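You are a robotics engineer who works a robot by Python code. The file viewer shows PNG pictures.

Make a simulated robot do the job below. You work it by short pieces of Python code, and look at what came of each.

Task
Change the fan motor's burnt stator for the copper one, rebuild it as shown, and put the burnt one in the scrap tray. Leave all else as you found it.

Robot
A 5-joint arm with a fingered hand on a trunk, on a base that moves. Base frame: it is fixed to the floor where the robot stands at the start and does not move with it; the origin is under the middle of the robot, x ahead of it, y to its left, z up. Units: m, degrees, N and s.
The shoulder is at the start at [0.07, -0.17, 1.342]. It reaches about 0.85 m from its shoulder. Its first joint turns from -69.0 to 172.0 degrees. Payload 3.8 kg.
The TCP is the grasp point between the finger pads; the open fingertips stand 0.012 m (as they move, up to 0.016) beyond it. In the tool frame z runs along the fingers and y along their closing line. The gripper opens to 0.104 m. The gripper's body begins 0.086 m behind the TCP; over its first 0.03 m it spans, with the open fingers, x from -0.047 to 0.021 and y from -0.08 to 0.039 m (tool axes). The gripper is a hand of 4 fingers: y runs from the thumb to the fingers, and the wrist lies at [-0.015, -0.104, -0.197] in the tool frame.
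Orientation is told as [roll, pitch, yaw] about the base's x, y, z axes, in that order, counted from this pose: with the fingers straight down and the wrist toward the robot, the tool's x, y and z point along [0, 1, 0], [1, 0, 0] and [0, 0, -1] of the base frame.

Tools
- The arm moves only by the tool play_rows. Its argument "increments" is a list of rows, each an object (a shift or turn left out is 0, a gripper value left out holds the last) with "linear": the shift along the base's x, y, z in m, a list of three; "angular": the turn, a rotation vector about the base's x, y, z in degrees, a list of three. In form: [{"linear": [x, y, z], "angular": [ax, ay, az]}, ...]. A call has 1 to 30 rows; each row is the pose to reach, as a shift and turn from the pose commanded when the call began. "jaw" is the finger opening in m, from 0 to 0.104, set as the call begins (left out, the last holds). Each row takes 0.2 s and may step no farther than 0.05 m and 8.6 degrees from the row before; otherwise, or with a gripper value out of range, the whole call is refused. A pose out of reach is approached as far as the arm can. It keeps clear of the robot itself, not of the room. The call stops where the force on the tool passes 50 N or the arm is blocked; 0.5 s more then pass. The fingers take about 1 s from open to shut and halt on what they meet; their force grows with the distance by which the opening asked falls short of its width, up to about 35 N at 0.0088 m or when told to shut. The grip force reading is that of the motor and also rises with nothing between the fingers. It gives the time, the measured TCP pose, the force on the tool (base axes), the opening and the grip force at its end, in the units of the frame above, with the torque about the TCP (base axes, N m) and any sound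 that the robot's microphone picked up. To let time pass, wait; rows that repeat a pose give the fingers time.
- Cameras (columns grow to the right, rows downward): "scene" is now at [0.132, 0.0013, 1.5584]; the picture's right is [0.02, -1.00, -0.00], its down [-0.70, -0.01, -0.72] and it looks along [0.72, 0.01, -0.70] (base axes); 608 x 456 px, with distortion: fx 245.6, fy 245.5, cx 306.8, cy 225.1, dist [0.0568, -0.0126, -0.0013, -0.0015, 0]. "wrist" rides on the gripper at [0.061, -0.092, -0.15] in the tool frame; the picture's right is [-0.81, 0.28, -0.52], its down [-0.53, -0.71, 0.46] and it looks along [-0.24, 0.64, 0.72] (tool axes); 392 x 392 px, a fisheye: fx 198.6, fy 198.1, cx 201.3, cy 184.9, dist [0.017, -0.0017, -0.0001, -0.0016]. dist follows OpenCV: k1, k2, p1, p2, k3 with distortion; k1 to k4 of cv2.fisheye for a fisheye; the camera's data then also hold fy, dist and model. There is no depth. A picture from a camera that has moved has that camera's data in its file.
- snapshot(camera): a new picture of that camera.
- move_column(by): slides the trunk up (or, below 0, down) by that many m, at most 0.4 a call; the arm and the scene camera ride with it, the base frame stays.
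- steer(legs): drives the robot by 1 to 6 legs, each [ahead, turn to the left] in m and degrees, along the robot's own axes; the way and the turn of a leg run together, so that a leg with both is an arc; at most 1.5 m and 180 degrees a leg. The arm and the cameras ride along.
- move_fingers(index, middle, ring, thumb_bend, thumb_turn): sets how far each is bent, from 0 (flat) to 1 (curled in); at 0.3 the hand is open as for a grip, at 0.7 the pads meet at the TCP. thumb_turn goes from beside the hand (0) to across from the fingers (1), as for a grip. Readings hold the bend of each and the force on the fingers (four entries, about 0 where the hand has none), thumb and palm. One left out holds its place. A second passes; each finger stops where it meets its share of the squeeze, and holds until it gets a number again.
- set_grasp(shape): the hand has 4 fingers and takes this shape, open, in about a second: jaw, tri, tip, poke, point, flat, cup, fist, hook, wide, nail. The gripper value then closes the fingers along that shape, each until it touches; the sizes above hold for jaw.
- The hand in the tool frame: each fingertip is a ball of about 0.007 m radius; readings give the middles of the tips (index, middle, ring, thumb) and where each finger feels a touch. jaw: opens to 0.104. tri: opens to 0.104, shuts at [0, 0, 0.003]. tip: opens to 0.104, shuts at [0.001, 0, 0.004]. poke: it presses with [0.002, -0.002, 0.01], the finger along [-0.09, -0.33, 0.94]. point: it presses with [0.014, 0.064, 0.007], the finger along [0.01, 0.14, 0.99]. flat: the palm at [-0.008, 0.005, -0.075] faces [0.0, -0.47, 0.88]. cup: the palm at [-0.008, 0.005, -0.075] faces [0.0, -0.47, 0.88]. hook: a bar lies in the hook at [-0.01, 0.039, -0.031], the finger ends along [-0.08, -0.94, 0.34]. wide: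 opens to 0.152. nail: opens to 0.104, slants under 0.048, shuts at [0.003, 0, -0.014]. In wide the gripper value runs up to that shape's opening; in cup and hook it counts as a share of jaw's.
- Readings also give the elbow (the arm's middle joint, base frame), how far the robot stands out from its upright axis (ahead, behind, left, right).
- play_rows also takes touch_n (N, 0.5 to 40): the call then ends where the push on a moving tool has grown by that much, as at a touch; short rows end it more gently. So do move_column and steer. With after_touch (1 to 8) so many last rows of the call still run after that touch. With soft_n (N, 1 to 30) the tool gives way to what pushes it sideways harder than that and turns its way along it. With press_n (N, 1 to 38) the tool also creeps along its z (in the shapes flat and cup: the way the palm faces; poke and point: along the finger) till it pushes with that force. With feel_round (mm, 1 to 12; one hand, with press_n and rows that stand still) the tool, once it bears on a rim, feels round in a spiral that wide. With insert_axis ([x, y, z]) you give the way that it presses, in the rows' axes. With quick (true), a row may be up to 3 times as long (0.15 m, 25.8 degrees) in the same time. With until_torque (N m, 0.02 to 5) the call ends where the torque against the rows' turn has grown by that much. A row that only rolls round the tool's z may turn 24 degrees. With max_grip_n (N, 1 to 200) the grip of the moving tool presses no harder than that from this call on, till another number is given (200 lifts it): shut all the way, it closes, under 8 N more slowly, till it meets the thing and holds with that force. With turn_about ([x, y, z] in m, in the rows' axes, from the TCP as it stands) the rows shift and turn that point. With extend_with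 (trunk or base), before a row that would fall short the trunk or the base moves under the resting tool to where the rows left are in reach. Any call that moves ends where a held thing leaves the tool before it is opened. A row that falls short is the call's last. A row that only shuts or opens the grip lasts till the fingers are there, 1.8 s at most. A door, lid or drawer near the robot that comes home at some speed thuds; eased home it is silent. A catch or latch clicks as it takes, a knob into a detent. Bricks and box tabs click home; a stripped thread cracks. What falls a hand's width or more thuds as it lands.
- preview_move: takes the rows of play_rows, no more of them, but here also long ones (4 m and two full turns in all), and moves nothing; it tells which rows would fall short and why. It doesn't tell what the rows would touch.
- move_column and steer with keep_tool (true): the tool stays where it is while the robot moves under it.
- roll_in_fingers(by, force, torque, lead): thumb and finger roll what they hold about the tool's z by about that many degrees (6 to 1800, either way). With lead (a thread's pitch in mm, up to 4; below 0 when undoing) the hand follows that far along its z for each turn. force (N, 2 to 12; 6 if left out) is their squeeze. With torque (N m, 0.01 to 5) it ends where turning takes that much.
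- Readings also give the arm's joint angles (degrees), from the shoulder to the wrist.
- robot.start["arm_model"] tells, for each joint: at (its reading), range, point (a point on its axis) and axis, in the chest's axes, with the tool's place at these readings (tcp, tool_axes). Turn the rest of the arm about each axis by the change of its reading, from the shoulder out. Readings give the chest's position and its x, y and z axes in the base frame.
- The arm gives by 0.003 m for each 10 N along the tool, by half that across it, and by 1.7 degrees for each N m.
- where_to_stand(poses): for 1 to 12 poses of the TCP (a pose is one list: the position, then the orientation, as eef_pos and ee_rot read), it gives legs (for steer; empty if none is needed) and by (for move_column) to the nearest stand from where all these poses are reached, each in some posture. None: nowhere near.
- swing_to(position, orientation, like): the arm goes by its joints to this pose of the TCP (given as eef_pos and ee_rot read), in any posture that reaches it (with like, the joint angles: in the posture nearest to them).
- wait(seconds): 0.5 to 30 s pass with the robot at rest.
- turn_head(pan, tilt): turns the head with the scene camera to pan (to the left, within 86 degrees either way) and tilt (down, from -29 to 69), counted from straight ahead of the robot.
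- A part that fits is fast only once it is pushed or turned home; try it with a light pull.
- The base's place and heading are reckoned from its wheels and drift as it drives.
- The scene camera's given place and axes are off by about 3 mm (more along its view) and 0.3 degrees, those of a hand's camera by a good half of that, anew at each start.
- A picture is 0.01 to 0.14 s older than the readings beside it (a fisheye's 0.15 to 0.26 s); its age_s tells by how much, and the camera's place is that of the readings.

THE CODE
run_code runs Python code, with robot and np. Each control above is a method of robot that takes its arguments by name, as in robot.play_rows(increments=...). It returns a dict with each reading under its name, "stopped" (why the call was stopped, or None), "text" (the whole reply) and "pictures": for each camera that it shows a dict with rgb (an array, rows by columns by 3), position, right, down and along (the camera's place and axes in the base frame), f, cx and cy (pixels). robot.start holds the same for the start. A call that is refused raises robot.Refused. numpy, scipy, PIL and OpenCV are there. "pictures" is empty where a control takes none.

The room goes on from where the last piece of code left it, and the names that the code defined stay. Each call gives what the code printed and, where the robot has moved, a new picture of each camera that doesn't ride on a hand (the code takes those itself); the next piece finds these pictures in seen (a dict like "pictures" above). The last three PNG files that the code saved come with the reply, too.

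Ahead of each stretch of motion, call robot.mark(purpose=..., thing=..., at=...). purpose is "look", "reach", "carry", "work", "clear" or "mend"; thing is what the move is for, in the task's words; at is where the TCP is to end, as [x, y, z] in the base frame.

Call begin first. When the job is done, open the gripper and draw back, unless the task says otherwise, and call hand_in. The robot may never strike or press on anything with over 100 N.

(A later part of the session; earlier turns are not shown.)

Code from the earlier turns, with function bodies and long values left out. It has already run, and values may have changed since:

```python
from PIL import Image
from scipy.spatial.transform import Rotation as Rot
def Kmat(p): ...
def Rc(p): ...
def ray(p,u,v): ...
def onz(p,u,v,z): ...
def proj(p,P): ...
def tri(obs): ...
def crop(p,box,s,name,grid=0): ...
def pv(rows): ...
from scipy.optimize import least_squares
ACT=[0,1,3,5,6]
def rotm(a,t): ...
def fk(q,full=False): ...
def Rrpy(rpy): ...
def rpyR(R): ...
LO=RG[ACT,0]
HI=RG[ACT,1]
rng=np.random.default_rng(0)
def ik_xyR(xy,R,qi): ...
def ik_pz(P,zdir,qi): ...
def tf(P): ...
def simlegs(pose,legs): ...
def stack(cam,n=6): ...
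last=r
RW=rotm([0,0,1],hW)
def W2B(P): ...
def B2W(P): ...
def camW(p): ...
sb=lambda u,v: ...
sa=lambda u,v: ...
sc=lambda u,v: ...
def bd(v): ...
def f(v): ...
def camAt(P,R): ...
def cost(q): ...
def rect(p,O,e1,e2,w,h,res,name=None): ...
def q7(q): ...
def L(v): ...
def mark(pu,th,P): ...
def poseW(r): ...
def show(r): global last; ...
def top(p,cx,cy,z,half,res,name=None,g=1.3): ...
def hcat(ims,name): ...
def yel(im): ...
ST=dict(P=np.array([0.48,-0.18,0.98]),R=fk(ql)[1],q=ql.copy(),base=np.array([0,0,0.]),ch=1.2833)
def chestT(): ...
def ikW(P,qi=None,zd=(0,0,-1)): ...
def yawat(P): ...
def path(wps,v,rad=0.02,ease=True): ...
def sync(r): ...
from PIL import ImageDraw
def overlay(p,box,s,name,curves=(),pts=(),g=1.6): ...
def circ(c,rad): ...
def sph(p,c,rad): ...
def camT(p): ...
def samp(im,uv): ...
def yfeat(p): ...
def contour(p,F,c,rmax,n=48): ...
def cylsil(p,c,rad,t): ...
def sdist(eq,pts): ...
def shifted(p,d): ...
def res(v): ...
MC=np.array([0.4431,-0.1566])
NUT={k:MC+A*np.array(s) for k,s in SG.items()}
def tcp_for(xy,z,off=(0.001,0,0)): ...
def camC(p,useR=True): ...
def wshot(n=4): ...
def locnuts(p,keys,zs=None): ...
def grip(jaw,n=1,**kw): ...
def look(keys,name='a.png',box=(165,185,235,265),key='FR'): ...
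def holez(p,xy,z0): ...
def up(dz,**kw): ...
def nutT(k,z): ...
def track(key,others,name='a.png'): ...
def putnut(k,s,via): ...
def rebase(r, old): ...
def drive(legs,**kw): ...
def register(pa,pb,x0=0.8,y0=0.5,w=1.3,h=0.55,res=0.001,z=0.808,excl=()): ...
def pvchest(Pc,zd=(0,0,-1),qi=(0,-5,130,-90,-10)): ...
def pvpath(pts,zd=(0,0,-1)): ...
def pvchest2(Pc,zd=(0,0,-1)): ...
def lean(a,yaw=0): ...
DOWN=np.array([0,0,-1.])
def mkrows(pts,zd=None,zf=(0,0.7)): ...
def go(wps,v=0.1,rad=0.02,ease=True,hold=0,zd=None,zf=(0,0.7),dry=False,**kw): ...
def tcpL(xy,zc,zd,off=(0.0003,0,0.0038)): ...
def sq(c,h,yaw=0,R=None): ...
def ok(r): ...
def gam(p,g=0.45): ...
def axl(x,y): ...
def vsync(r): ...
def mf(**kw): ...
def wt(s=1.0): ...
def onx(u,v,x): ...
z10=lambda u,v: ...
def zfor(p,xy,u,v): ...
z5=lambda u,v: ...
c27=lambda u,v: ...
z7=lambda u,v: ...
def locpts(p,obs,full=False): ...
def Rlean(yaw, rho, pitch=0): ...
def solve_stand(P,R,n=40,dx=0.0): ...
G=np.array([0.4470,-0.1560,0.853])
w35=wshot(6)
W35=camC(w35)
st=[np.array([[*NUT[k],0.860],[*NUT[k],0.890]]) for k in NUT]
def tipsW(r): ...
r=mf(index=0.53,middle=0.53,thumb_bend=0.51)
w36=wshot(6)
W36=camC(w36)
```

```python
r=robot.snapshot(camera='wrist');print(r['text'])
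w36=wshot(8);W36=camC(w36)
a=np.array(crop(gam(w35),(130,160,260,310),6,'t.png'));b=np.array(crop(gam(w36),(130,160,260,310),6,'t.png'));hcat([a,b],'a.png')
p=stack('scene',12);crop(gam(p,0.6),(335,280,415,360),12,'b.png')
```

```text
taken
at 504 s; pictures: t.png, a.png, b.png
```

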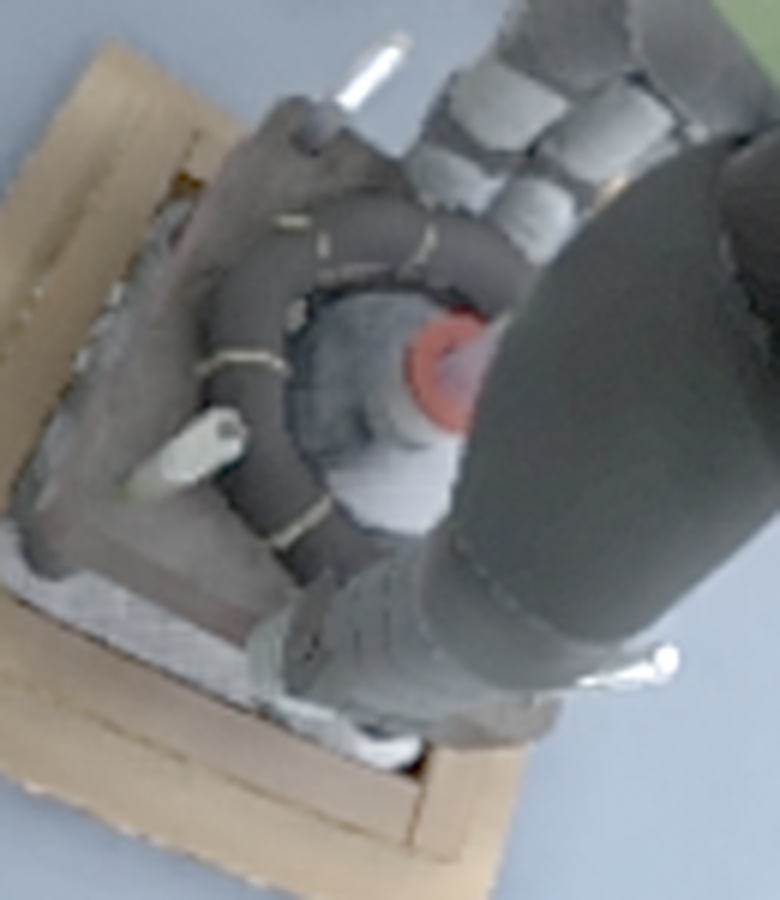

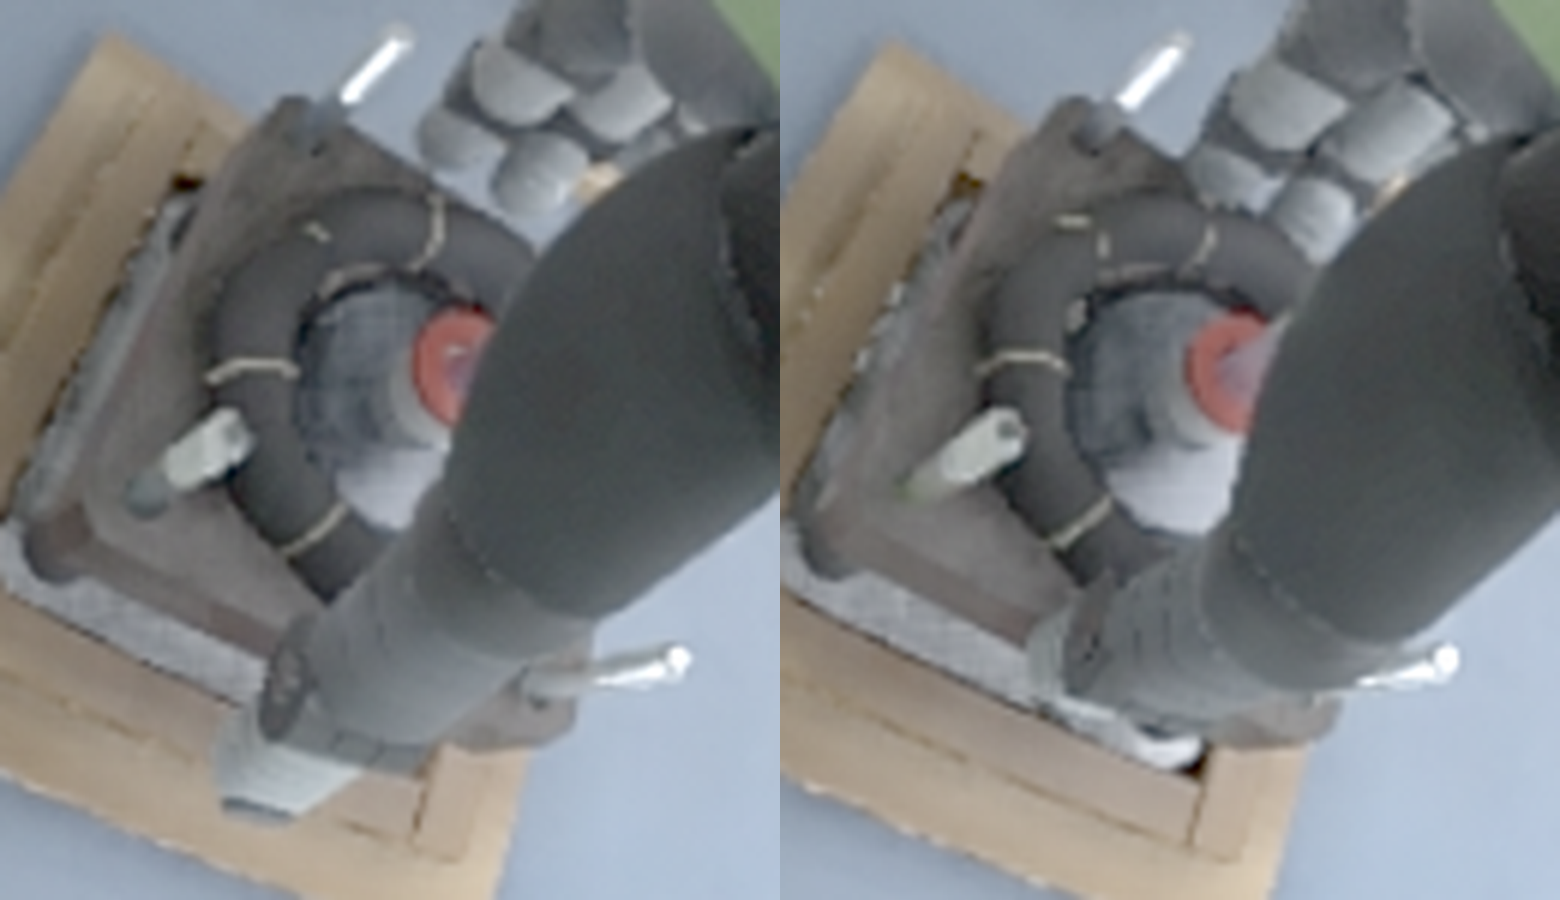

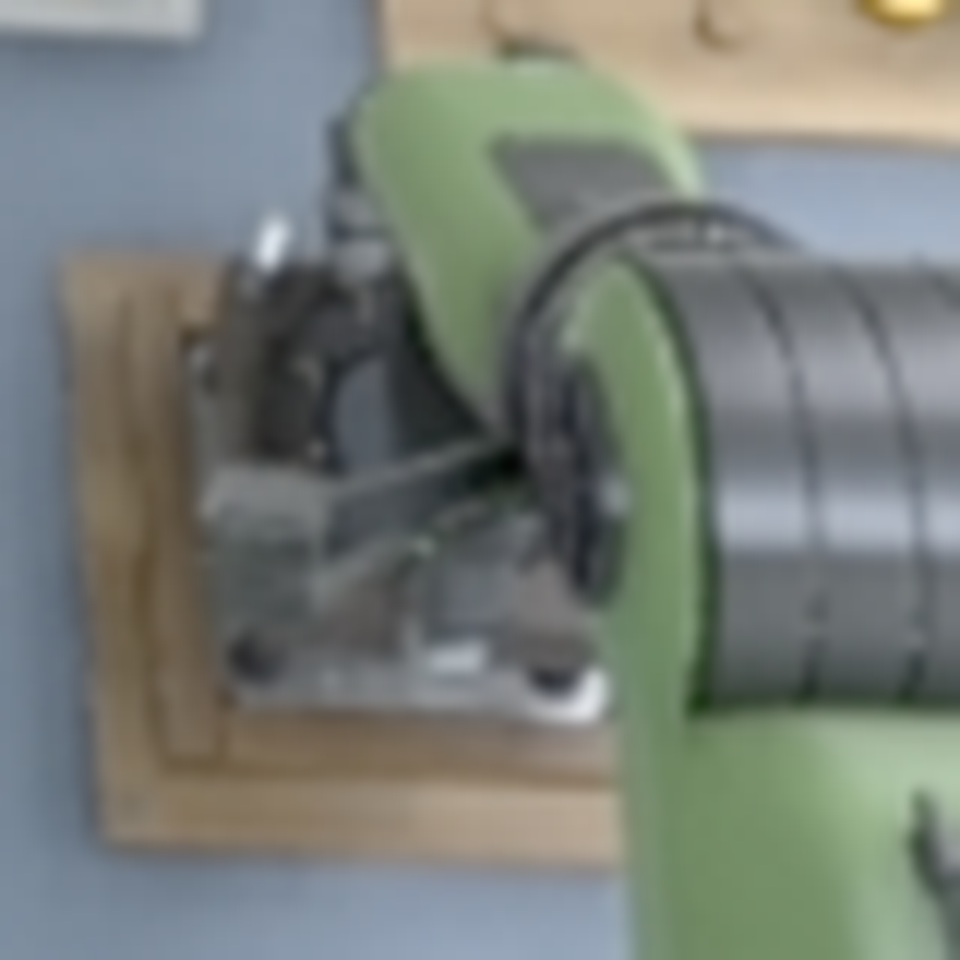

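```python
r=wt(0.5);print(r['text'])
```

```text
t 504.8 stop None P [ 0.4485 -0.1548  0.8579] rpy [-0.1 -0.4 -0.3] F [-1.9 -0.9 13.2] T [-0.    0.13  0.04] open 0.0714 gf 0.0 ff [0.0, 0.1, 0.0, 0.0, 0.0, 0.0] chestz 1.2813 q [ -3.1   0.5 122.4 -82.    0.7]
  | mean force: [0.52, -0.73, 9.03]
    [0.46, 0.45, 0.22, 0.45, 0.99] [[0.0068, 0.0392, 0.0045], [-0.012, 0.0377, 0.0054], [-0.0291, 0.0713, -0.0037], [-0.0002, -0.0464, 0.0028]]
t: 504.8
eef_pos: [0.9509, 0.0108, 0.8579]
ee_rot: [-0.1, -0.4, -27.4]
force: [-2.1, 0.1, 13.2]
mean force: [0.52, -0.73, 9.03]
wrist_torque: [0.06, 0.12, 0.04]
opening: 0.0714
grasp_force: 0.0
shape: fingers
bend: [0.46, 0.45, 0.22, 0.45, 0.99]
finger forces: [0.0, 0.1, 0.0, 0.0, 0.0, 0.0]
fingertips: [[0.0068, 0.0392, 0.0045], [-0.012, 0.0377, 0.0054], [-0.0291, 0.0713, -0.0037], [-0.0002, -0.0464, 0.0028]]
joint angles: [-3.1, 0.5, 0.0, 122.4, 0.0, -82.0, 0.7]
elbow: [0.6159, 0.1614, 0.9393]
trunk travel left (down, up): [-0.735, 0.205]
robot x, y, heading: [0.6205, 0.3538, -26.6]
stands out: [0.527, 0.272, 0.309, 0.309]
chest position: [0.6215, 0.3556, 1.2813]
chest axes: [[0.8915, -0.453, 0.001], [0.453, 0.8915, -0.0002], [-0.0008, 0.0006, 1.0]]
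head pan, tilt: [1.2, 44.2]
at 505 s; pictures: scene
```

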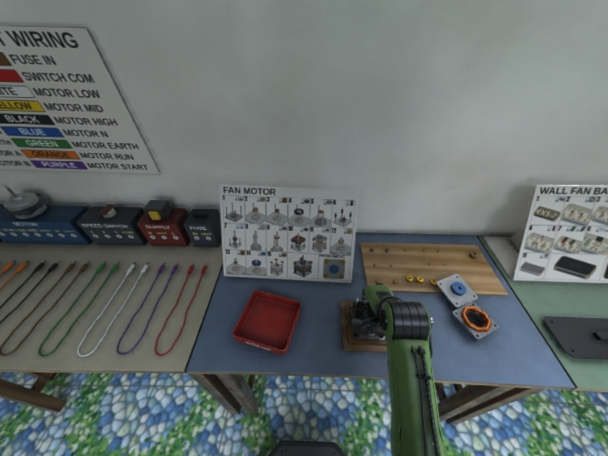

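```python
for s_ in (0.53,0.57,0.61):
    r=robot.wait(seconds=s_)
    print(r['t'],r['force'],r.get('mean force'),r['opening'],r['grasp_force'],r['finger forces'],r['bend'],r['fingertips'],[l for l in r['text'].split('\n') if 'touch' in l or 'sound' in l],r['eef_pos'])
```

```text
508.9 [-1.1, -0.2, 15.1] [-0.03, -0.34, 11.54] 0.0713 0.1 [0.0, 0.0, 0.1, 0.0, 0.0, 0.1] [0.45, 0.45, 0.22, 0.45, 0.99] [[0.0057, 0.0396, 0.0037], [-0.0109, 0.0398, 0.0044], [-0.0291, 0.0713, -0.0037], [-0.0002, -0.0464, 0.0028]] [] [0.9505, 0.0087, 0.8597]
509.5 [0.6, -0.7, 9.2] [-0.39, -0.53, 11.28] 0.0713 14.7 [7.6, 6.7, 0.0, 0.0, 14.6, 0.1] [0.45, 0.45, 0.22, 0.45, 0.99] [[0.0057, 0.0396, 0.0037], [-0.0109, 0.0398, 0.0044], [-0.0291, 0.0713, -0.0037], [-0.0002, -0.0464, 0.0028]] ['touch: [[0.0064, 0.0359, 0.0041], [-0.0111, 0.0367, 0.005], -, [0.0007, -0.0448, 0.0015]]'] [0.9505, 0.0087, 0.8597]
510.1 [-0.5, -0.7, 13.6] [-0.21, -0.31, 11.45] 0.0713 0.1 [0.0, 0.0, 0.1, 0.1, 0.0, 0.1] [0.45, 0.45, 0.22, 0.45, 0.99] [[0.0057, 0.0396, 0.0037], [-0.0109, 0.0398, 0.0044], [-0.0291, 0.0713, -0.0037], [-0.0002, -0.0464, 0.0028]] [] [0.9505, 0.0087, 0.8597]
at 510 s; pictures: scene
```

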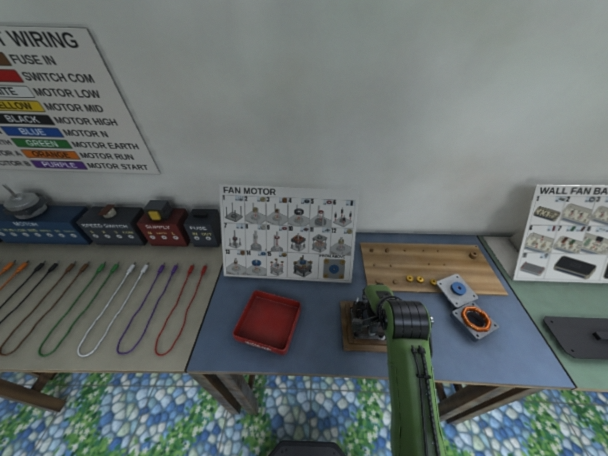

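```python
mark('carry','burnt stator',(0.447,-0.156,0.868))
def rd(r): print('   mean',r.get('mean force'),r['bend'],r['fingertips'],[l for l in r['text'].split('\n') if 'touch' in l or 'sound' in l])
r=up(0.014,hold=2);rd(r)
w37=wshot(6);W37=camC(w37)
a=np.array(crop(gam(w36),(130,160,260,310),5,'t.png'));b=np.array(crop(gam(w37),(130,160,260,310),5,'t.png'));hcat([a,b],'a.png')
```

```text
t 511.5 stop None P [ 0.4478 -0.1558  0.8663] rpy [ 0.  -0.4 -0.6] F [ 0.   4.2 -0.7] T [-0.02 -0.25 -0.13] open 0.0596 gf 26.0 ff [13.5, 15.0, 0.1, 0.1, 24.3, 0.1] chestz 1.2821 q [ -2.8   0.6 124.1 -83.8   0.9]
  | mean force: [1.83, 1.95, -0.66]
  | touch: [[0.0105, 0.0358, 0.0116], [-0.0126, 0.0367, 0.0113], -, [-0.0059, -0.043, 0.0085]]
  | joints allow a turn about the tool's z of: [0.0, 0.0]
  cmd [ 0.447 -0.156  0.867] [ 0.  -0.  -0.4] fk [ 0.4468 -0.1567  0.8672]
   mean [1.83, 1.95, -0.66] [0.48, 0.46, 0.22, 0.49, 0.99] [[0.0059, 0.0337, 0.0056], [-0.011, 0.0379, 0.0056], [-0.0291, 0.0713, -0.0037], [0.0002, -0.0394, 0.0033]] ['touch: [[0.0105, 0.0358, 0.0116], [-0.0126, 0.0367, 0.0113], -, [-0.0059, -0.043, 0.0085]]']
at 512 s; pictures: scene, t.png, a.png
```

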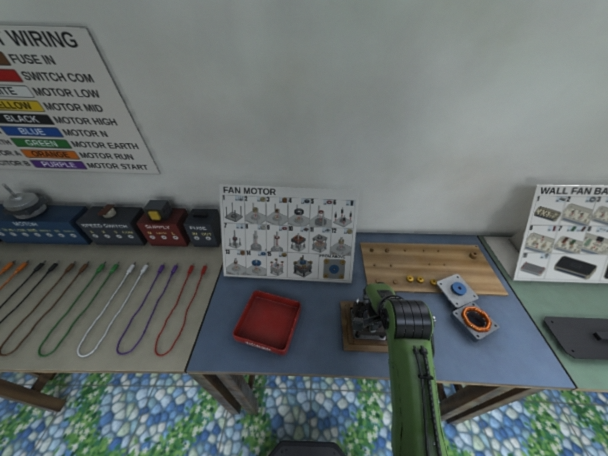

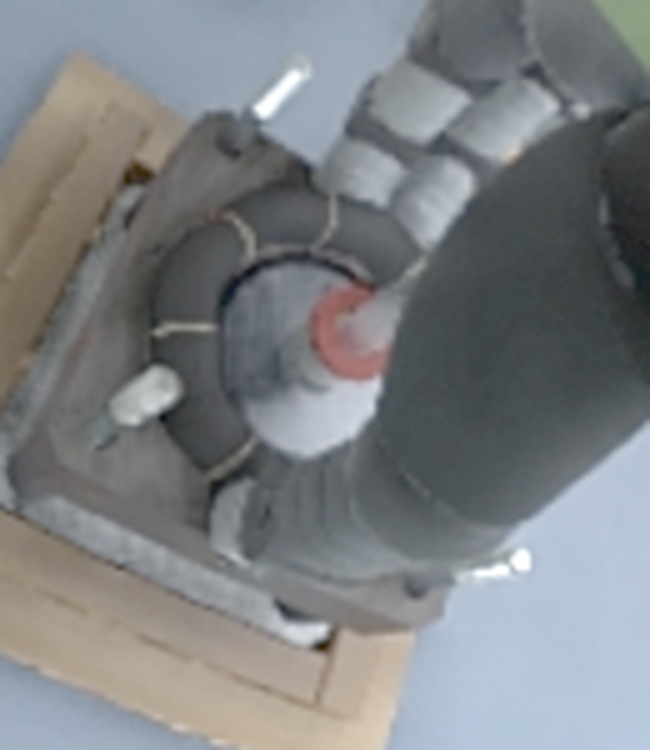

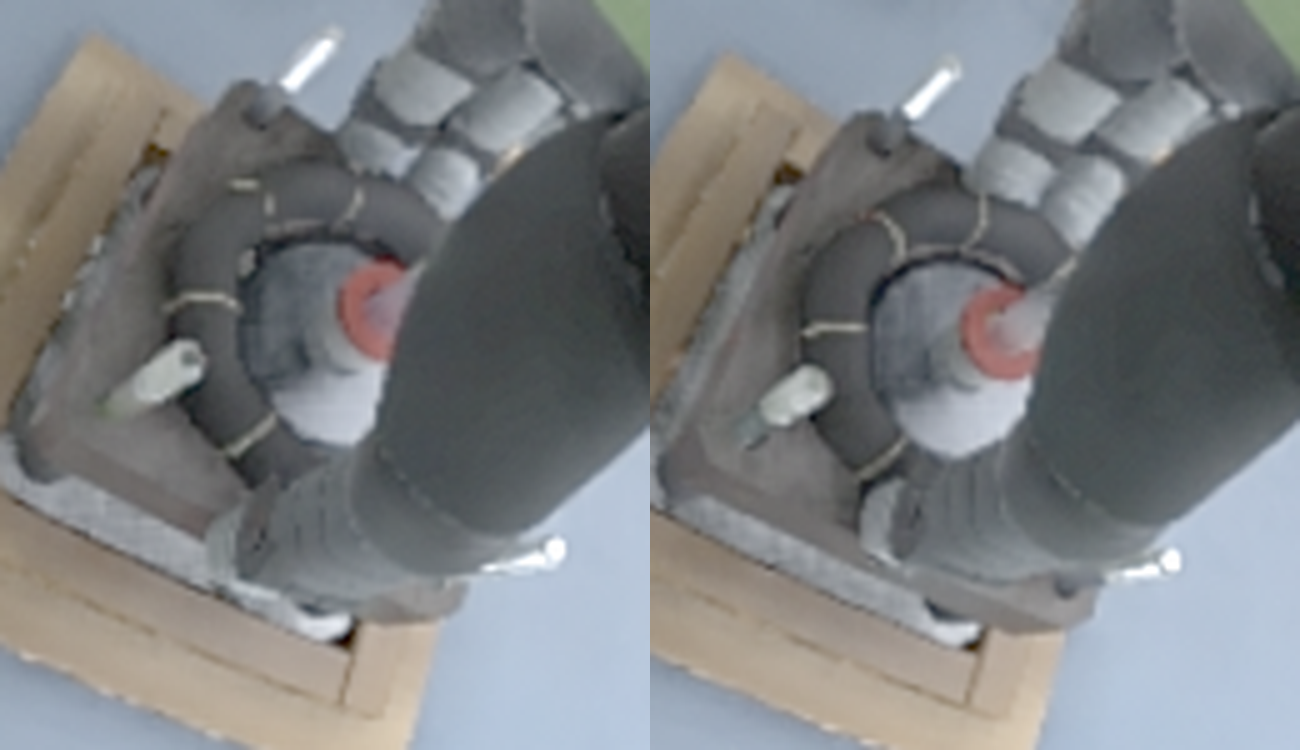

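```python
for s_ in (0.53,0.57):
    r=robot.wait(seconds=s_)
    print(r['t'],r['force'],r.get('mean force'),r['opening'],r['grasp_force'],r['finger forces'],r['bend'],r['fingertips'],[l for l in r['text'].split('\n') if 'touch' in l or 'sound' in l],r['eef_pos'])
show(r)
w38=wshot(8);T38=camT(w38)
tl=[l for l in r['text'].split('\n') if l.startswith('touch')]
tc=[np.array(x) for x in eval(tl[0][7:].replace(', -,',','))] if tl else []
overlay(gam(T38),(140,160,270,300),8,'a.png',curves=[sph(T38,np.array(t),0.007) for t in r['fingertips']],pts=tc,g=1)
def gridx(x):
    cs=[]
    for y in np.arange(-0.08,0.081,0.02): cs.append(np.array([[x,y,z] for z in np.linspace(-0.1,0.02,13)]))
    for z in np.arange(-0.1,0.021,0.02): cs.append(np.array([[x,y,z] for y in np.linspace(-0.08,0.08,17)]))
    return cs
# the hand seen in the plane x=0 of the tool: right = +y, down = +z
ims=[]
for w_ in (w35,w36):
    im=rect(gam(camT(w_)),np.array([0.0,-0.09,-0.12]),np.array([0,1.,0]),np.array([0,0,1.]),0.18,0.15,0.00025)
    im=Image.fromarray(np.clip(im,0,255).astype(np.uint8));d=ImageDraw.Draw(im)
    for y in np.arange(-0.08,0.081,0.02):
        u=(y+0.09)/0.00025;d.line([u,0,u,600],fill=(255,0,0));d.text((u+2,2),'%d'%round(y*1000),fill=(255,255,0))
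    for z in np.arange(-0.1,0.021,0.02):
        v=(z+0.12)/0.00025;d.line([0,v,720,v],fill=(255,0,0));d.text((2,v+2),'%d'%round(z*1000),fill=(255,255,0))
    ims.append(np.array(im))
hcat(ims,'b.png')
```

```text
512.0 [1.2, 3.3, -1.3] [1.57, 3.16, -0.45] 0.0598 26.3 [13.5, 15.0, 0.0, 0.0, 24.4, 0.1] [0.48, 0.46, 0.22, 0.49, 0.99] [[0.0059, 0.0337, 0.0056], [-0.0105, 0.0376, 0.0055], [-0.0291, 0.0713, -0.0037], [0.0002, -0.0399, 0.0034]] ['touch: [[0.0108, 0.0367, 0.012], [-0.0131, 0.0364, 0.0108], -, [-0.005, -0.0426, 0.0085]]'] [0.9497, 0.0103, 0.8663]
512.6 [1.4, 2.9, -0.6] [1.68, 3.37, -0.28] 0.0598 26.6 [13.5, 15.0, 0.0, 0.0, 24.4, 0.1] [0.48, 0.46, 0.22, 0.49, 0.99] [[0.0059, 0.0337, 0.0056], [-0.0105, 0.0376, 0.0055], [-0.0291, 0.0713, -0.0037], [0.0002, -0.0399, 0.0034]] ['touch: [[0.0105, 0.0373, 0.0119], [-0.0125, 0.0371, 0.0108], -, [-0.0053, -0.0432, 0.0093]]'] [0.9497, 0.0103, 0.8663]
t 512.6 stop None P [ 0.4477 -0.1558  0.8663] rpy [ 0.1 -0.4 -0.7] F [-0.1  3.2 -0.6] T [-0.02 -0.28 -0.15] open 0.0598 gf 26.6 ff [13.5, 15.0, 0.0, 0.0, 24.4, 0.1] chestz 1.2821 q [ -2.8   0.6 124.1 -83.8   1. ]
  | mean force: [1.68, 3.37, -0.28]
  | touch: [[0.0105, 0.0373, 0.0119], [-0.0125, 0.0371, 0.0108], -, [-0.0053, -0.0432, 0.0093]]
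at 513 s; pictures: scene, a.png, b.png
```

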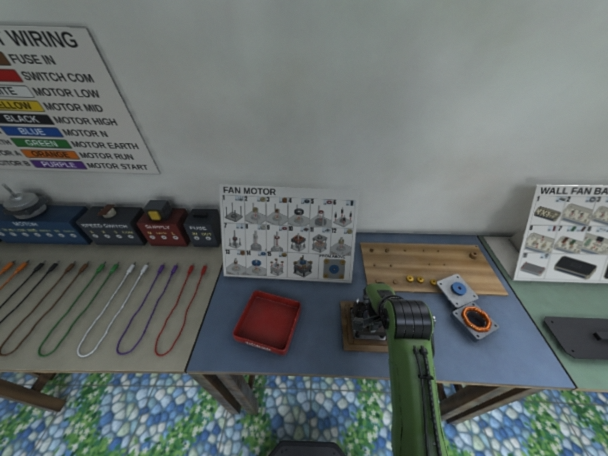

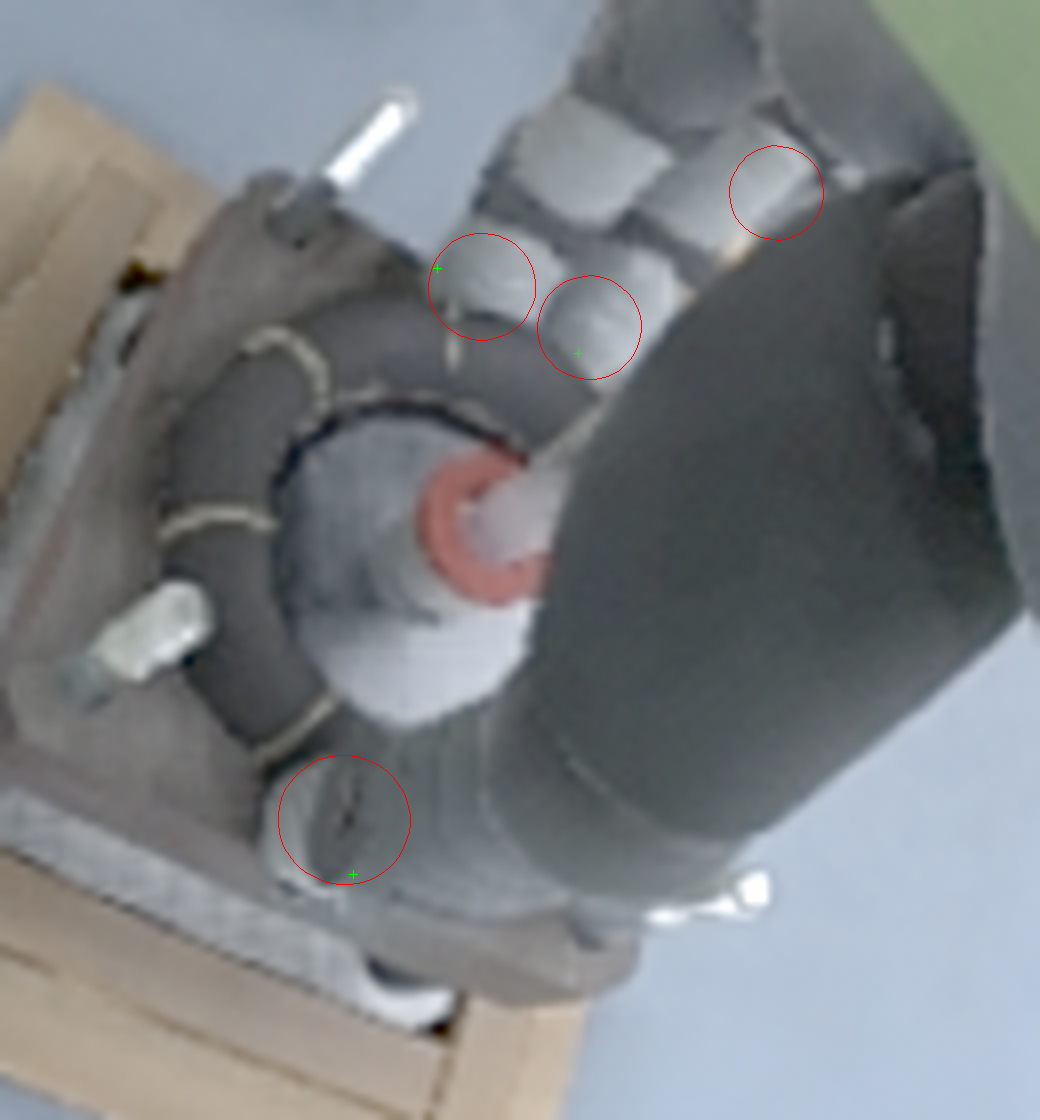

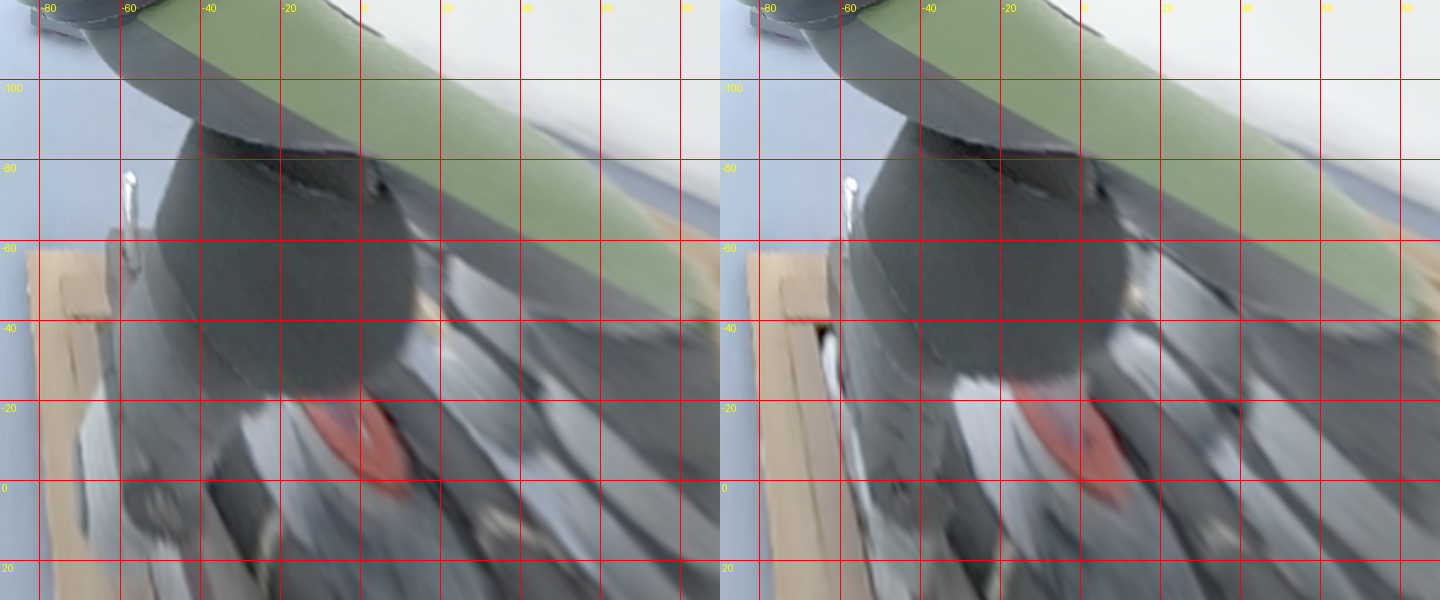

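```python
def family(P,R,heads,n=10,base=(0,0)):
    out=[]
    for h in heads:
        Rb=rotm([0,0,1],np.radians(h));Pc=Rb.T@(P-np.array([*base,0]));Rc_=Rb.T@R;found=[]
        for k in range(n):
            q=rng.uniform(LO,HI)
            def f(v):
                Pp,Rr=fk(v);return np.r_[(Pp[:2]-Pc[:2])*3,Rot.from_matrix(Rr@Rc_.T).as_rotvec()]
            rr=least_squares(f,q,bounds=(LO,HI),x_scale=50,max_nfev=50)
            if rr.cost<1e-9 and not any(np.abs(rr.x-x).max()<1 for x in found): found.append(rr.x)
        for x in found:
            Pp,Rr,pts=fk(x,True);ch=P[2]-Pp[2];el=Rb@pts[2]+[*base,ch]
            out.append((h,x,ch));print(h,x.round(0),'chest',round(ch,3),'elbow',el.round(2))
    return out
print(LO,HI)
for yaw in (0,-90):
    print('yaw',yaw);fam=family(np.array([0.446,-0.155,0.844]),Rlean(yaw,20),range(-20,61,5),n=6)
```

```text
[ -66.  -23.    2. -115. -172.] [170. 147. 144. 115. 172.]
yaw 0
5 [-36. 137. 140. -31. 155.] chest 1.08 elbow [ 0.27 -0.38  1.26]
10 [-44. 122. 139. -38. 143.] chest 1.132 elbow [ 0.29 -0.41  1.24]
20 [-49.  90. 133. -40. 118.] chest 1.219 elbow [ 0.26 -0.45  1.2 ]
25 [-49.  73. 126. -36. 104.] chest 1.271 elbow [ 0.22 -0.44  1.18]
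30 [-46.  56. 115. -29.  92.] chest 1.335 elbow [ 0.19 -0.41  1.18]
35 [-41.  42.  98. -18.  81.] chest 1.416 elbow [ 0.17 -0.37  1.21]
40 [-32.  31.  72.  -3.  72.] chest 1.509 elbow [ 0.17 -0.3   1.25]
45 [-19.  24.  39.  17.  67.] chest 1.583 elbow [ 0.22 -0.22  1.28]
50 [-7. 23.  8. 35. 67.] chest 1.599 elbow [ 0.27 -0.15  1.29]
yaw -90
45 [ -32.   39.  126. -114.  157.] chest 1.3 elbow [ 0.24 -0.3   1.06]
50 [ -37.   38.  118. -105.  163.] chest 1.348 elbow [ 0.25 -0.29  1.11]
55 [-39.  36. 110. -97. 168.] chest 1.389 elbow [ 0.25 -0.28  1.16]
at 513 s; pictures: none, as the robot has not moved
```

```python
UAX=np.array([0,0,1.])
def ik_pz(P,zdir,qi):
    def f(q):
        Pp,Rr=fk(q);return np.r_[(Pp-P)*3,Rr@UAX-zdir]
    r=least_squares(f,np.clip(qi,LO+.01,HI-.01),bounds=(LO,HI),max_nfev=60,x_scale=50)
    return r.x,np.sqrt(2*r.cost)
def vsync(r):
    P,R=poseW(r);ST['ch']=r['chest position'][2];q=np.array(r['joint angles'])[ACT];c,Rb=chestT();Pf,Rf=fk(q)
    ST['q']=q;ST['P']=0.3*P+0.7*(c+Rb@Pf+[0.0004,0.0002,-0.0006]);ST['R']=R;ST['zd']=R@UAX;print('  sync',ST['P'],rpyR(R).round(2))
RHO=21;UL=np.array([-np.sin(np.radians(RHO)),0,np.cos(np.radians(RHO))])
def ikH(P,h,u,qi,ch=None):
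    global UAX
    old=UAX;UAX=np.array(u,float);ch=ST['ch'] if ch is None else ch
    Rb=rotm([0,0,1],np.radians(h));c=np.array([*ST['base'][:2],ch]);q,e=ik_pz(Rb.T@(np.array(P)-c),np.array([0,0,-1.]),np.array(qi,float));UAX=old
    R=Rb@fk(q)[1];return q,e,np.degrees(np.arctan2(R[1,1],R[0,1])),R
GL=np.array([0.446,MC[1]+0.0035,0.845]);qL=np.array([-49,73,126,-36,104.])
for h in (24,25,26,27):
    q,e,yw,R=ikH(GL,h,UL,qL);print(h,q.round(1),round(e,5),round(yw,2))
for P in [GL+[0,0,0.02],GL+[0,0,0.04],GL+[0,0,0.12],GL+[0,-0.026,0.07],(0.44,-0.31,0.96),(0.44,-0.31,0.82)]:
    for h in (26,13,0):
        q,e,yw,R=ikH(P,h,UL,qL);print(np.array(P),h,q.round(0),round(e,5),round(yw,1))
print(yawat((0.44,-0.31,0.82)),yawat((0.452,-0.452,0.82)))
```

```text
24 [-50.1  76.7 121.  -23.1 100.8] 0.03136 9.84
25 [-50.   75.6 120.8 -24.1 100.9] 0.01395 9.2
26 [-46.7  66.  125.2 -39.1 102.5] 0.0 -4.81
27 [-45.   61.8 126.9 -46.5 103.7] 0.01571 -11.26
[ 0.446  -0.1531  0.865 ] 26 [-42.  60. 132. -58. 107.] 0.0074 -20.0
[ 0.446  -0.1531  0.865 ] 13 [-50.  96. 125. -15. 106.] 0.18086 16.9
[ 0.446  -0.1531  0.865 ] 0 [-47. 108. 131. -16. 113.] 0.40998 11.3
[ 0.446  -0.1531  0.885 ] 26 [-41.  60. 137. -68. 112.] 0.00245 -26.7
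[ 0.446  -0.1531  0.885 ] 13 [-49. 100. 125. -15. 109.] 0.1406 18.3
[ 0.446  -0.1531  0.885 ] 0 [-46. 111. 132. -16. 117.] 0.37364 11.0
[ 0.446  -0.1531  0.965 ] 26 [-54.  98. 144. -74. 153.] 0.0888 -28.6
[ 0.446  -0.1531  0.965 ] 13 [-45. 110. 135. -33. 130.] 0.0 4.7
[ 0.446  -0.1531  0.965 ] 0 [-40. 125. 136. -22. 137.] 0.23731 4.2
[ 0.446  -0.1791  0.915 ] 26 [-51.  83. 142. -76. 144.] 0.0 -36.3
[ 0.446  -0.1791  0.915 ] 13 [-48. 102. 124. -15. 113.] 0.03395 16.4
[ 0.446  -0.1791  0.915 ] 0 [-44. 114. 131. -17. 123.] 0.27359 7.6
[ 0.44 -0.31  0.96] 26 [ -33.   56.  140. -115.  147.] 0.19626 -85.1
[ 0.44 -0.31  0.96] 13 [-53.  95. 139. -77. 158.] 0.13271 -52.5
[ 0.44 -0.31  0.96] 0 [-49. 117. 129. -42. 152.] 0.01288 -28.8
[ 0.44 -0.31  0.82] 26 [-45.  59. 121. -79. 148.] 0.0 -72.2
[ 0.44 -0.31  0.82] 13 [-45.  69. 112. -29. 109.] 0.02706 -21.7
[ 0.44 -0.31  0.82] 0 [-48.  87. 117. -16. 109.] 0.26917 -10.8
(np.float64(-31.49), np.float64(0.0), array([ -7.,  23., 114., -77.,  41.])) (np.float64(-67.53), np.float64(0.0), array([  3.,  35.,  96., -85.,  70.]))
at 513 s; pictures: none, as the robot has not moved
```

```python
def ikxyR(P,R,h,qi,wr=1.0,base=None):
    Rb=rotm([0,0,1],np.radians(h));b=np.array([*(ST['base'][:2] if base is None else base),0]);Pc=Rb.T@(np.array(P)-b);Rc_=Rb.T@R
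    def f(v):
        Pp,Rr=fk(v);return np.r_[(Pp[:2]-Pc[:2])*3,wr*Rot.from_matrix(Rr@Rc_.T).as_rotvec()]
    rr=least_squares(f,np.clip(qi,LO+.01,HI-.01),bounds=(LO,HI),x_scale=50,max_nfev=200);return rr.x,np.sqrt(2*rr.cost),P[2]-fk(rr.x)[0][2]
def qpath(q0_,q1_,n,straight=True,ease=True):
    t=np.arange(1,n+1)/n
    if ease: t=0.35*t+0.65*(0.5-0.5*np.cos(np.pi*t))
    Pa,Pb=fk(q0_)[0],fk(q1_)[0];out=[]
    for x in t:
        ql_=q0_+(q1_-q0_)*x
        if straight and x<1:
            Pt_=Pa+(Pb-Pa)*x
            ql_=least_squares(lambda v:np.r_[(fk(v)[0]-Pt_)*1000,(v-ql_)*0.3],np.clip(ql_,LO+.01,HI-.01),bounds=(LO,HI)).x
        out.append(ql_)
    return out
def qrows(qs_):
    c,Rb=chestT();P0,R0_=fk(ST['q']);rows=[]
    for q in qs_:
        P,R=fk(q);rows.append({'linear':L(RW@Rb@(P-P0)),'angular':L(RW@Rb@Rot.from_matrix(R@R0_.T).as_rotvec(degrees=True))})
    return rows
for h in (24,25,26,28): print(h,ikxyR(GL,Rlean(0,RHO),h,qL))
qG=ikxyR(GL,Rlean(0,RHO),26,qL)[0]
for st_ in (False,True):
    qs_=qpath(ST['q'],qG,14,st_)
    for q in qs_: P,R=fk(q);print(q.round(0),(P+[0,0,1.381]).round(3),rpyR(R).round(0))
    print(robot.preview_move(increments=qrows(qs_))['text'][:400])
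```

```text
24 (array([-48.4626,  75.712 , 126.9604, -35.9646, 107.1807]), np.float64(3.2738297358972802e-15), np.float64(1.2601764483558513))
25 (array([-48.3037,  72.3811, 125.305 , -34.9914, 104.5973]), np.float64(1.3339983405973902e-13), np.float64(1.2714606595176354))
26 (array([-48.0691,  69.0809, 123.4952, -33.8884, 102.0425]), np.float64(4.5594358570659255e-14), np.float64(1.2832261259455926))
28 (array([-47.3564,  62.6162, 119.3701, -31.284 ,  97.0567]), np.float64(3.6990743445462103e-09), np.float64(1.3082929346933159))
[ -4.   3. 124. -83.   4.] [ 0.443 -0.171  0.96 ] [-0. -0. -3.]
[ -6.   6. 124. -80.   9.] [ 0.436 -0.191  0.952] [-1. -1. -7.]
[ -9.  10. 124. -77.  16.] [ 0.427 -0.215  0.943] [ -1.  -2. -11.]
[-13.  16. 124. -73.  23.] [ 0.416 -0.242  0.935] [ -1.  -3. -15.]
[-16.  22. 124. -69.  32.] [ 0.405 -0.27   0.93 ] [  0.  -5. -19.]
[-21.  28. 124. -64.  42.] [ 0.394 -0.296  0.928] [  1.  -7. -22.]
[-25.  35. 124. -59.  51.] [ 0.383 -0.317  0.928] [  3.  -8. -24.]
[-30.  41. 124. -54.  61.] [ 0.374 -0.332  0.931] [  6.  -9. -26.]
[-34.  48. 124. -50.  71.] [ 0.365 -0.341  0.934] [  9.  -9. -26.]
[-38.  54. 124. -45.  80.] [ 0.357 -0.344  0.937] [ 12.  -7. -27.]
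[-41.  59. 124. -41.  87.] [ 0.35  -0.343  0.939] [ 15.  -6. -27.]
[-44.  63. 124. -38.  94.] [ 0.344 -0.34   0.941] [ 18.  -4. -26.]
[-47.  67. 124. -36.  99.] [ 0.338 -0.336  0.942] [ 20.  -2. -26.]
[-48.  69. 123. -34. 102.] [ 0.334 -0.333  0.943] [ 21.   0. -26.]
every row is in reach
fingertips at the last pose, as now bent (base frame): [[0.796, -0.118, 0.841], [0.786, -0.13, 0.835], [0.789, -0.169, 0.836], [0.746, -0.063, 0.84]]
[ -4.   2. 125. -83.   4.] [ 0.443 -0.163  0.966] [ 1. -1. -3.]
[ -6.   4. 126. -81.   9.] [ 0.438 -0.172  0.965] [ 2. -2. -7.]
[ -9.   6. 127. -77.  16.] [ 0.431 -0.183  0.963] [  5.  -4. -11.]
[-13.  10. 129. -73.  24.] [ 0.422 -0.197  0.961] [  7.  -6. -16.]
[-17.  14. 130. -68.  33.] [ 0.412 -0.212  0.959] [ 10.  -8. -21.]
[-21.  19. 130. -62.  42.] [ 0.402 -0.228  0.957] [ 13.  -9. -24.]
[-26.  26. 130. -56.  52.] [ 0.391 -0.246  0.955] [ 16. -10. -27.]
[-30.  33. 129. -51.  62.] [ 0.38  -0.263  0.952] [ 19. -10. -28.]
[-34.  40. 128. -46.  71.] [ 0.369 -0.279  0.95 ] [ 21.  -9. -28.]
[-38.  48. 127. -41.  80.] [ 0.359 -0.294  0.948] [ 22.  -8. -28.]
[-41.  55. 126. -38.  88.] [ 0.351 -0.308  0.946] [ 22.  -5. -27.]
[-44.  61. 125. -36.  94.] [ 0.344 -0.319  0.945] [ 22.  -3. -27.]
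[-46.  66. 124. -35.  99.] [ 0.338 -0.327  0.944] [ 22.  -1. -26.]
[-48.  69. 123. -34. 102.] [ 0.334 -0.333  0.943] [ 21.   0. -26.]
every row is in reach
fingertips at the last pose, as now bent (base frame): [[0.796, -0.118, 0.841], [0.786, -0.13, 0.835], [0.789, -0.169, 0.836], [0.746, -0.063, 0.84]]
at 513 s; pictures: scene
```

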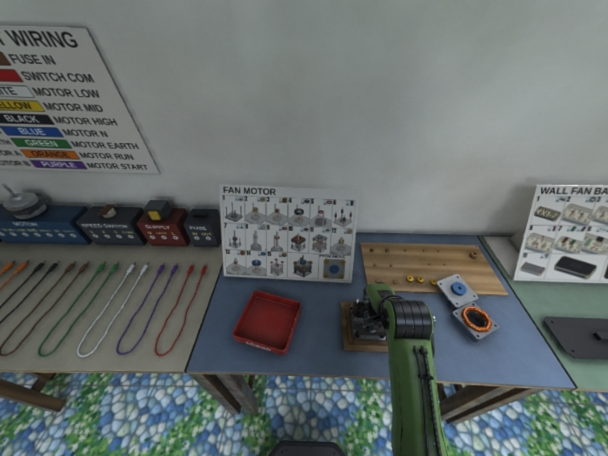

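```python
def col(by,**kw):
    r=robot.move_column(by=by,**kw);show(r)
    d=r['chest position'][2]-ST['ch'];ST['ch']=r['chest position'][2];ST['P']=ST['P']+[0,0,d];print('  cmd',ST['P']);return r
def goq(qs_,hold=0,**kw):
    rows=qrows(qs_);rows+=[rows[-1]]*hold
    t=robot.preview_move(increments=rows)['text'].split('\n')[0];assert t.startswith('every row'),t
    c,Rb=chestT();P0,R0_=fk(ST['q'])
    r=robot.play_rows(increments=rows,**kw);show(r)
    if r['stopped'] is None and 'short' not in r['text']:
        P,R=fk(qs_[-1]);ST['P']=ST['P']+Rb@(P-P0);ST['R']=Rb@R@R0_.T@Rb.T@ST['R'];ST['q']=np.array(qs_[-1]);ST['ch']=r['chest position'][2];ST['zd']=ST['R']@UAX
    else: vsync(r)
    c,Rb=chestT();print('  cmd',ST['P'],rpyR(ST['R']).round(1),'fk',c+Rb@fk(np.array(r['joint angles'])[ACT])[0]);return r
PREF2=camW(stack('scene',8))
mark('mend','burnt stator',GL+[0,0,0.10])
r=mf(index=0.32,middle=0.32,ring=0.32,thumb_bend=0.28)
r=col(0.10);ok(r)
print(ST)
r=goq(qpath(ST['q'],qG,14));ok(r)
r=drive([[0,26-ST['base'][2]]]);ok(r)
```

```text
t 513.9 stop None P [ 0.4473 -0.1559  0.8659] rpy [-0.1  0.1 -0.4] F [ 0.1 -0.9  0.6] T [-0.03 -0.   -0.01] open 0.1016 gf 0.1 ff [0.0, 0.1, 0.0, 0.0, 0.1, 0.1] chestz 1.2815 q [ -2.4   0.6 123.9 -84.6   0.8]
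  | mean force: [0.33, 0.94, 1.02]
    [0.33, 0.32, 0.32, 0.28, 0.97] [[0.0066, 0.0549, 0.004], [-0.0113, 0.0559, 0.0044], [-0.0282, 0.0571, -0.0004], [-0.0003, -0.0621, 0.0007]]
t 515.6 stop None P [ 0.4467 -0.156   0.9644] rpy [ 0.   0.1 -0.4] F [-1.  -0.4  0.4] T [ 0.01 -0.02  0.  ] open 0.1014 gf 0.2 ff [0.0, 0.1, 0.0, 0.0, 0.0, 0.0] chestz 1.3818 q [ -2.4   0.5 123.7 -84.5   0.8]
  cmd [ 0.447  -0.156   0.9667]
{'P': array([ 0.447 , -0.156 ,  0.9667]), 'R': array([[ 0.0078,  1.    , -0.    ],
       [ 1.    , -0.0078,  0.    ],
       [ 0.    ,  0.    , -1.    ]]), 'q': array([ -2.3633,   0.4898, 123.9657, -84.5999,   0.8419]), 'base': array([-0.0007, -0.0002,  0.2127]), 'ch': 1.3818, 'zd': array([ 0.,  0., -1.])}
t 518.9 stop None P [ 0.336  -0.3315  0.9427] rpy [ 21.    0.  -25.7] F [-0.3  0.8  0. ] T [ 0.04  0.02 -0.01] open 0.1014 gf 0.1 ff [0.1, 0.0, 0.1, 0.0, 0.0, 0.0] chestz 1.3831 q [-48.2  69.2 123.5 -33.8 102.2]
  | joints allow a turn about the tool's z of: [0.0, 0.0]
  cmd [ 0.335  -0.3322  0.9428] [ 21.    0.  -25.8] fk [ 0.3344 -0.332   0.9447]
t 520.7 stop None P [ 0.4486 -0.1473  0.9433] rpy [20.9 -0.1  0.8] F [-0.9  0.1  0.2] T [-0.01 -0.    0.01] open 0.1014 gf 0.0 ff [0.0, 0.0, 0.0, 0.0, 0.0, 0.1] chestz 1.3821 q [-48.1  69.  123.5 -33.9 102. ]
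base [-0.0001 -0.0006 26.7971] cmd [ 0.4486 -0.1473  0.9428] [21.   0.   0.8]
at 521 s; pictures: scene
```

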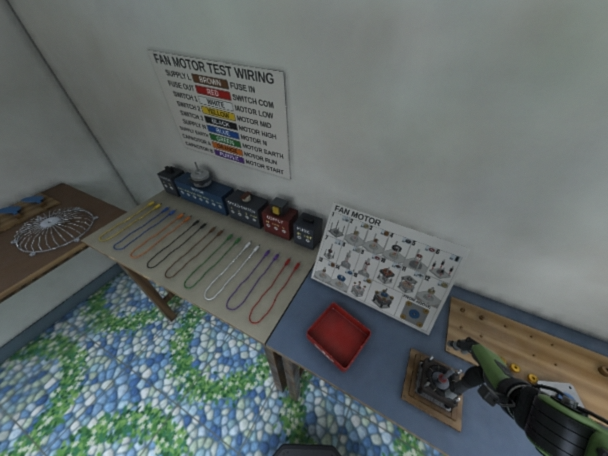

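```python
w39=wshot(8);W39=camC(w39)
st=[np.array([[*NUT[k],0.860],[*NUT[k],0.890]]) for k in NUT]+[np.array([[*MC,0.87],[*MC,0.938]])]
overlay(gam(W39),(100,130,300,330),5,'a.png',curves=[sq((*MC,0.860),0.041)]+st,g=1)
p=stack('scene',8);P16=camW(p)
overlay(gam(P16,0.6),(380,320,520,440),7,'b.png',curves=[sq((*MC,0.860),0.041)]+st,g=1)
```

```text
at 521 s; pictures: a.png, b.png
```

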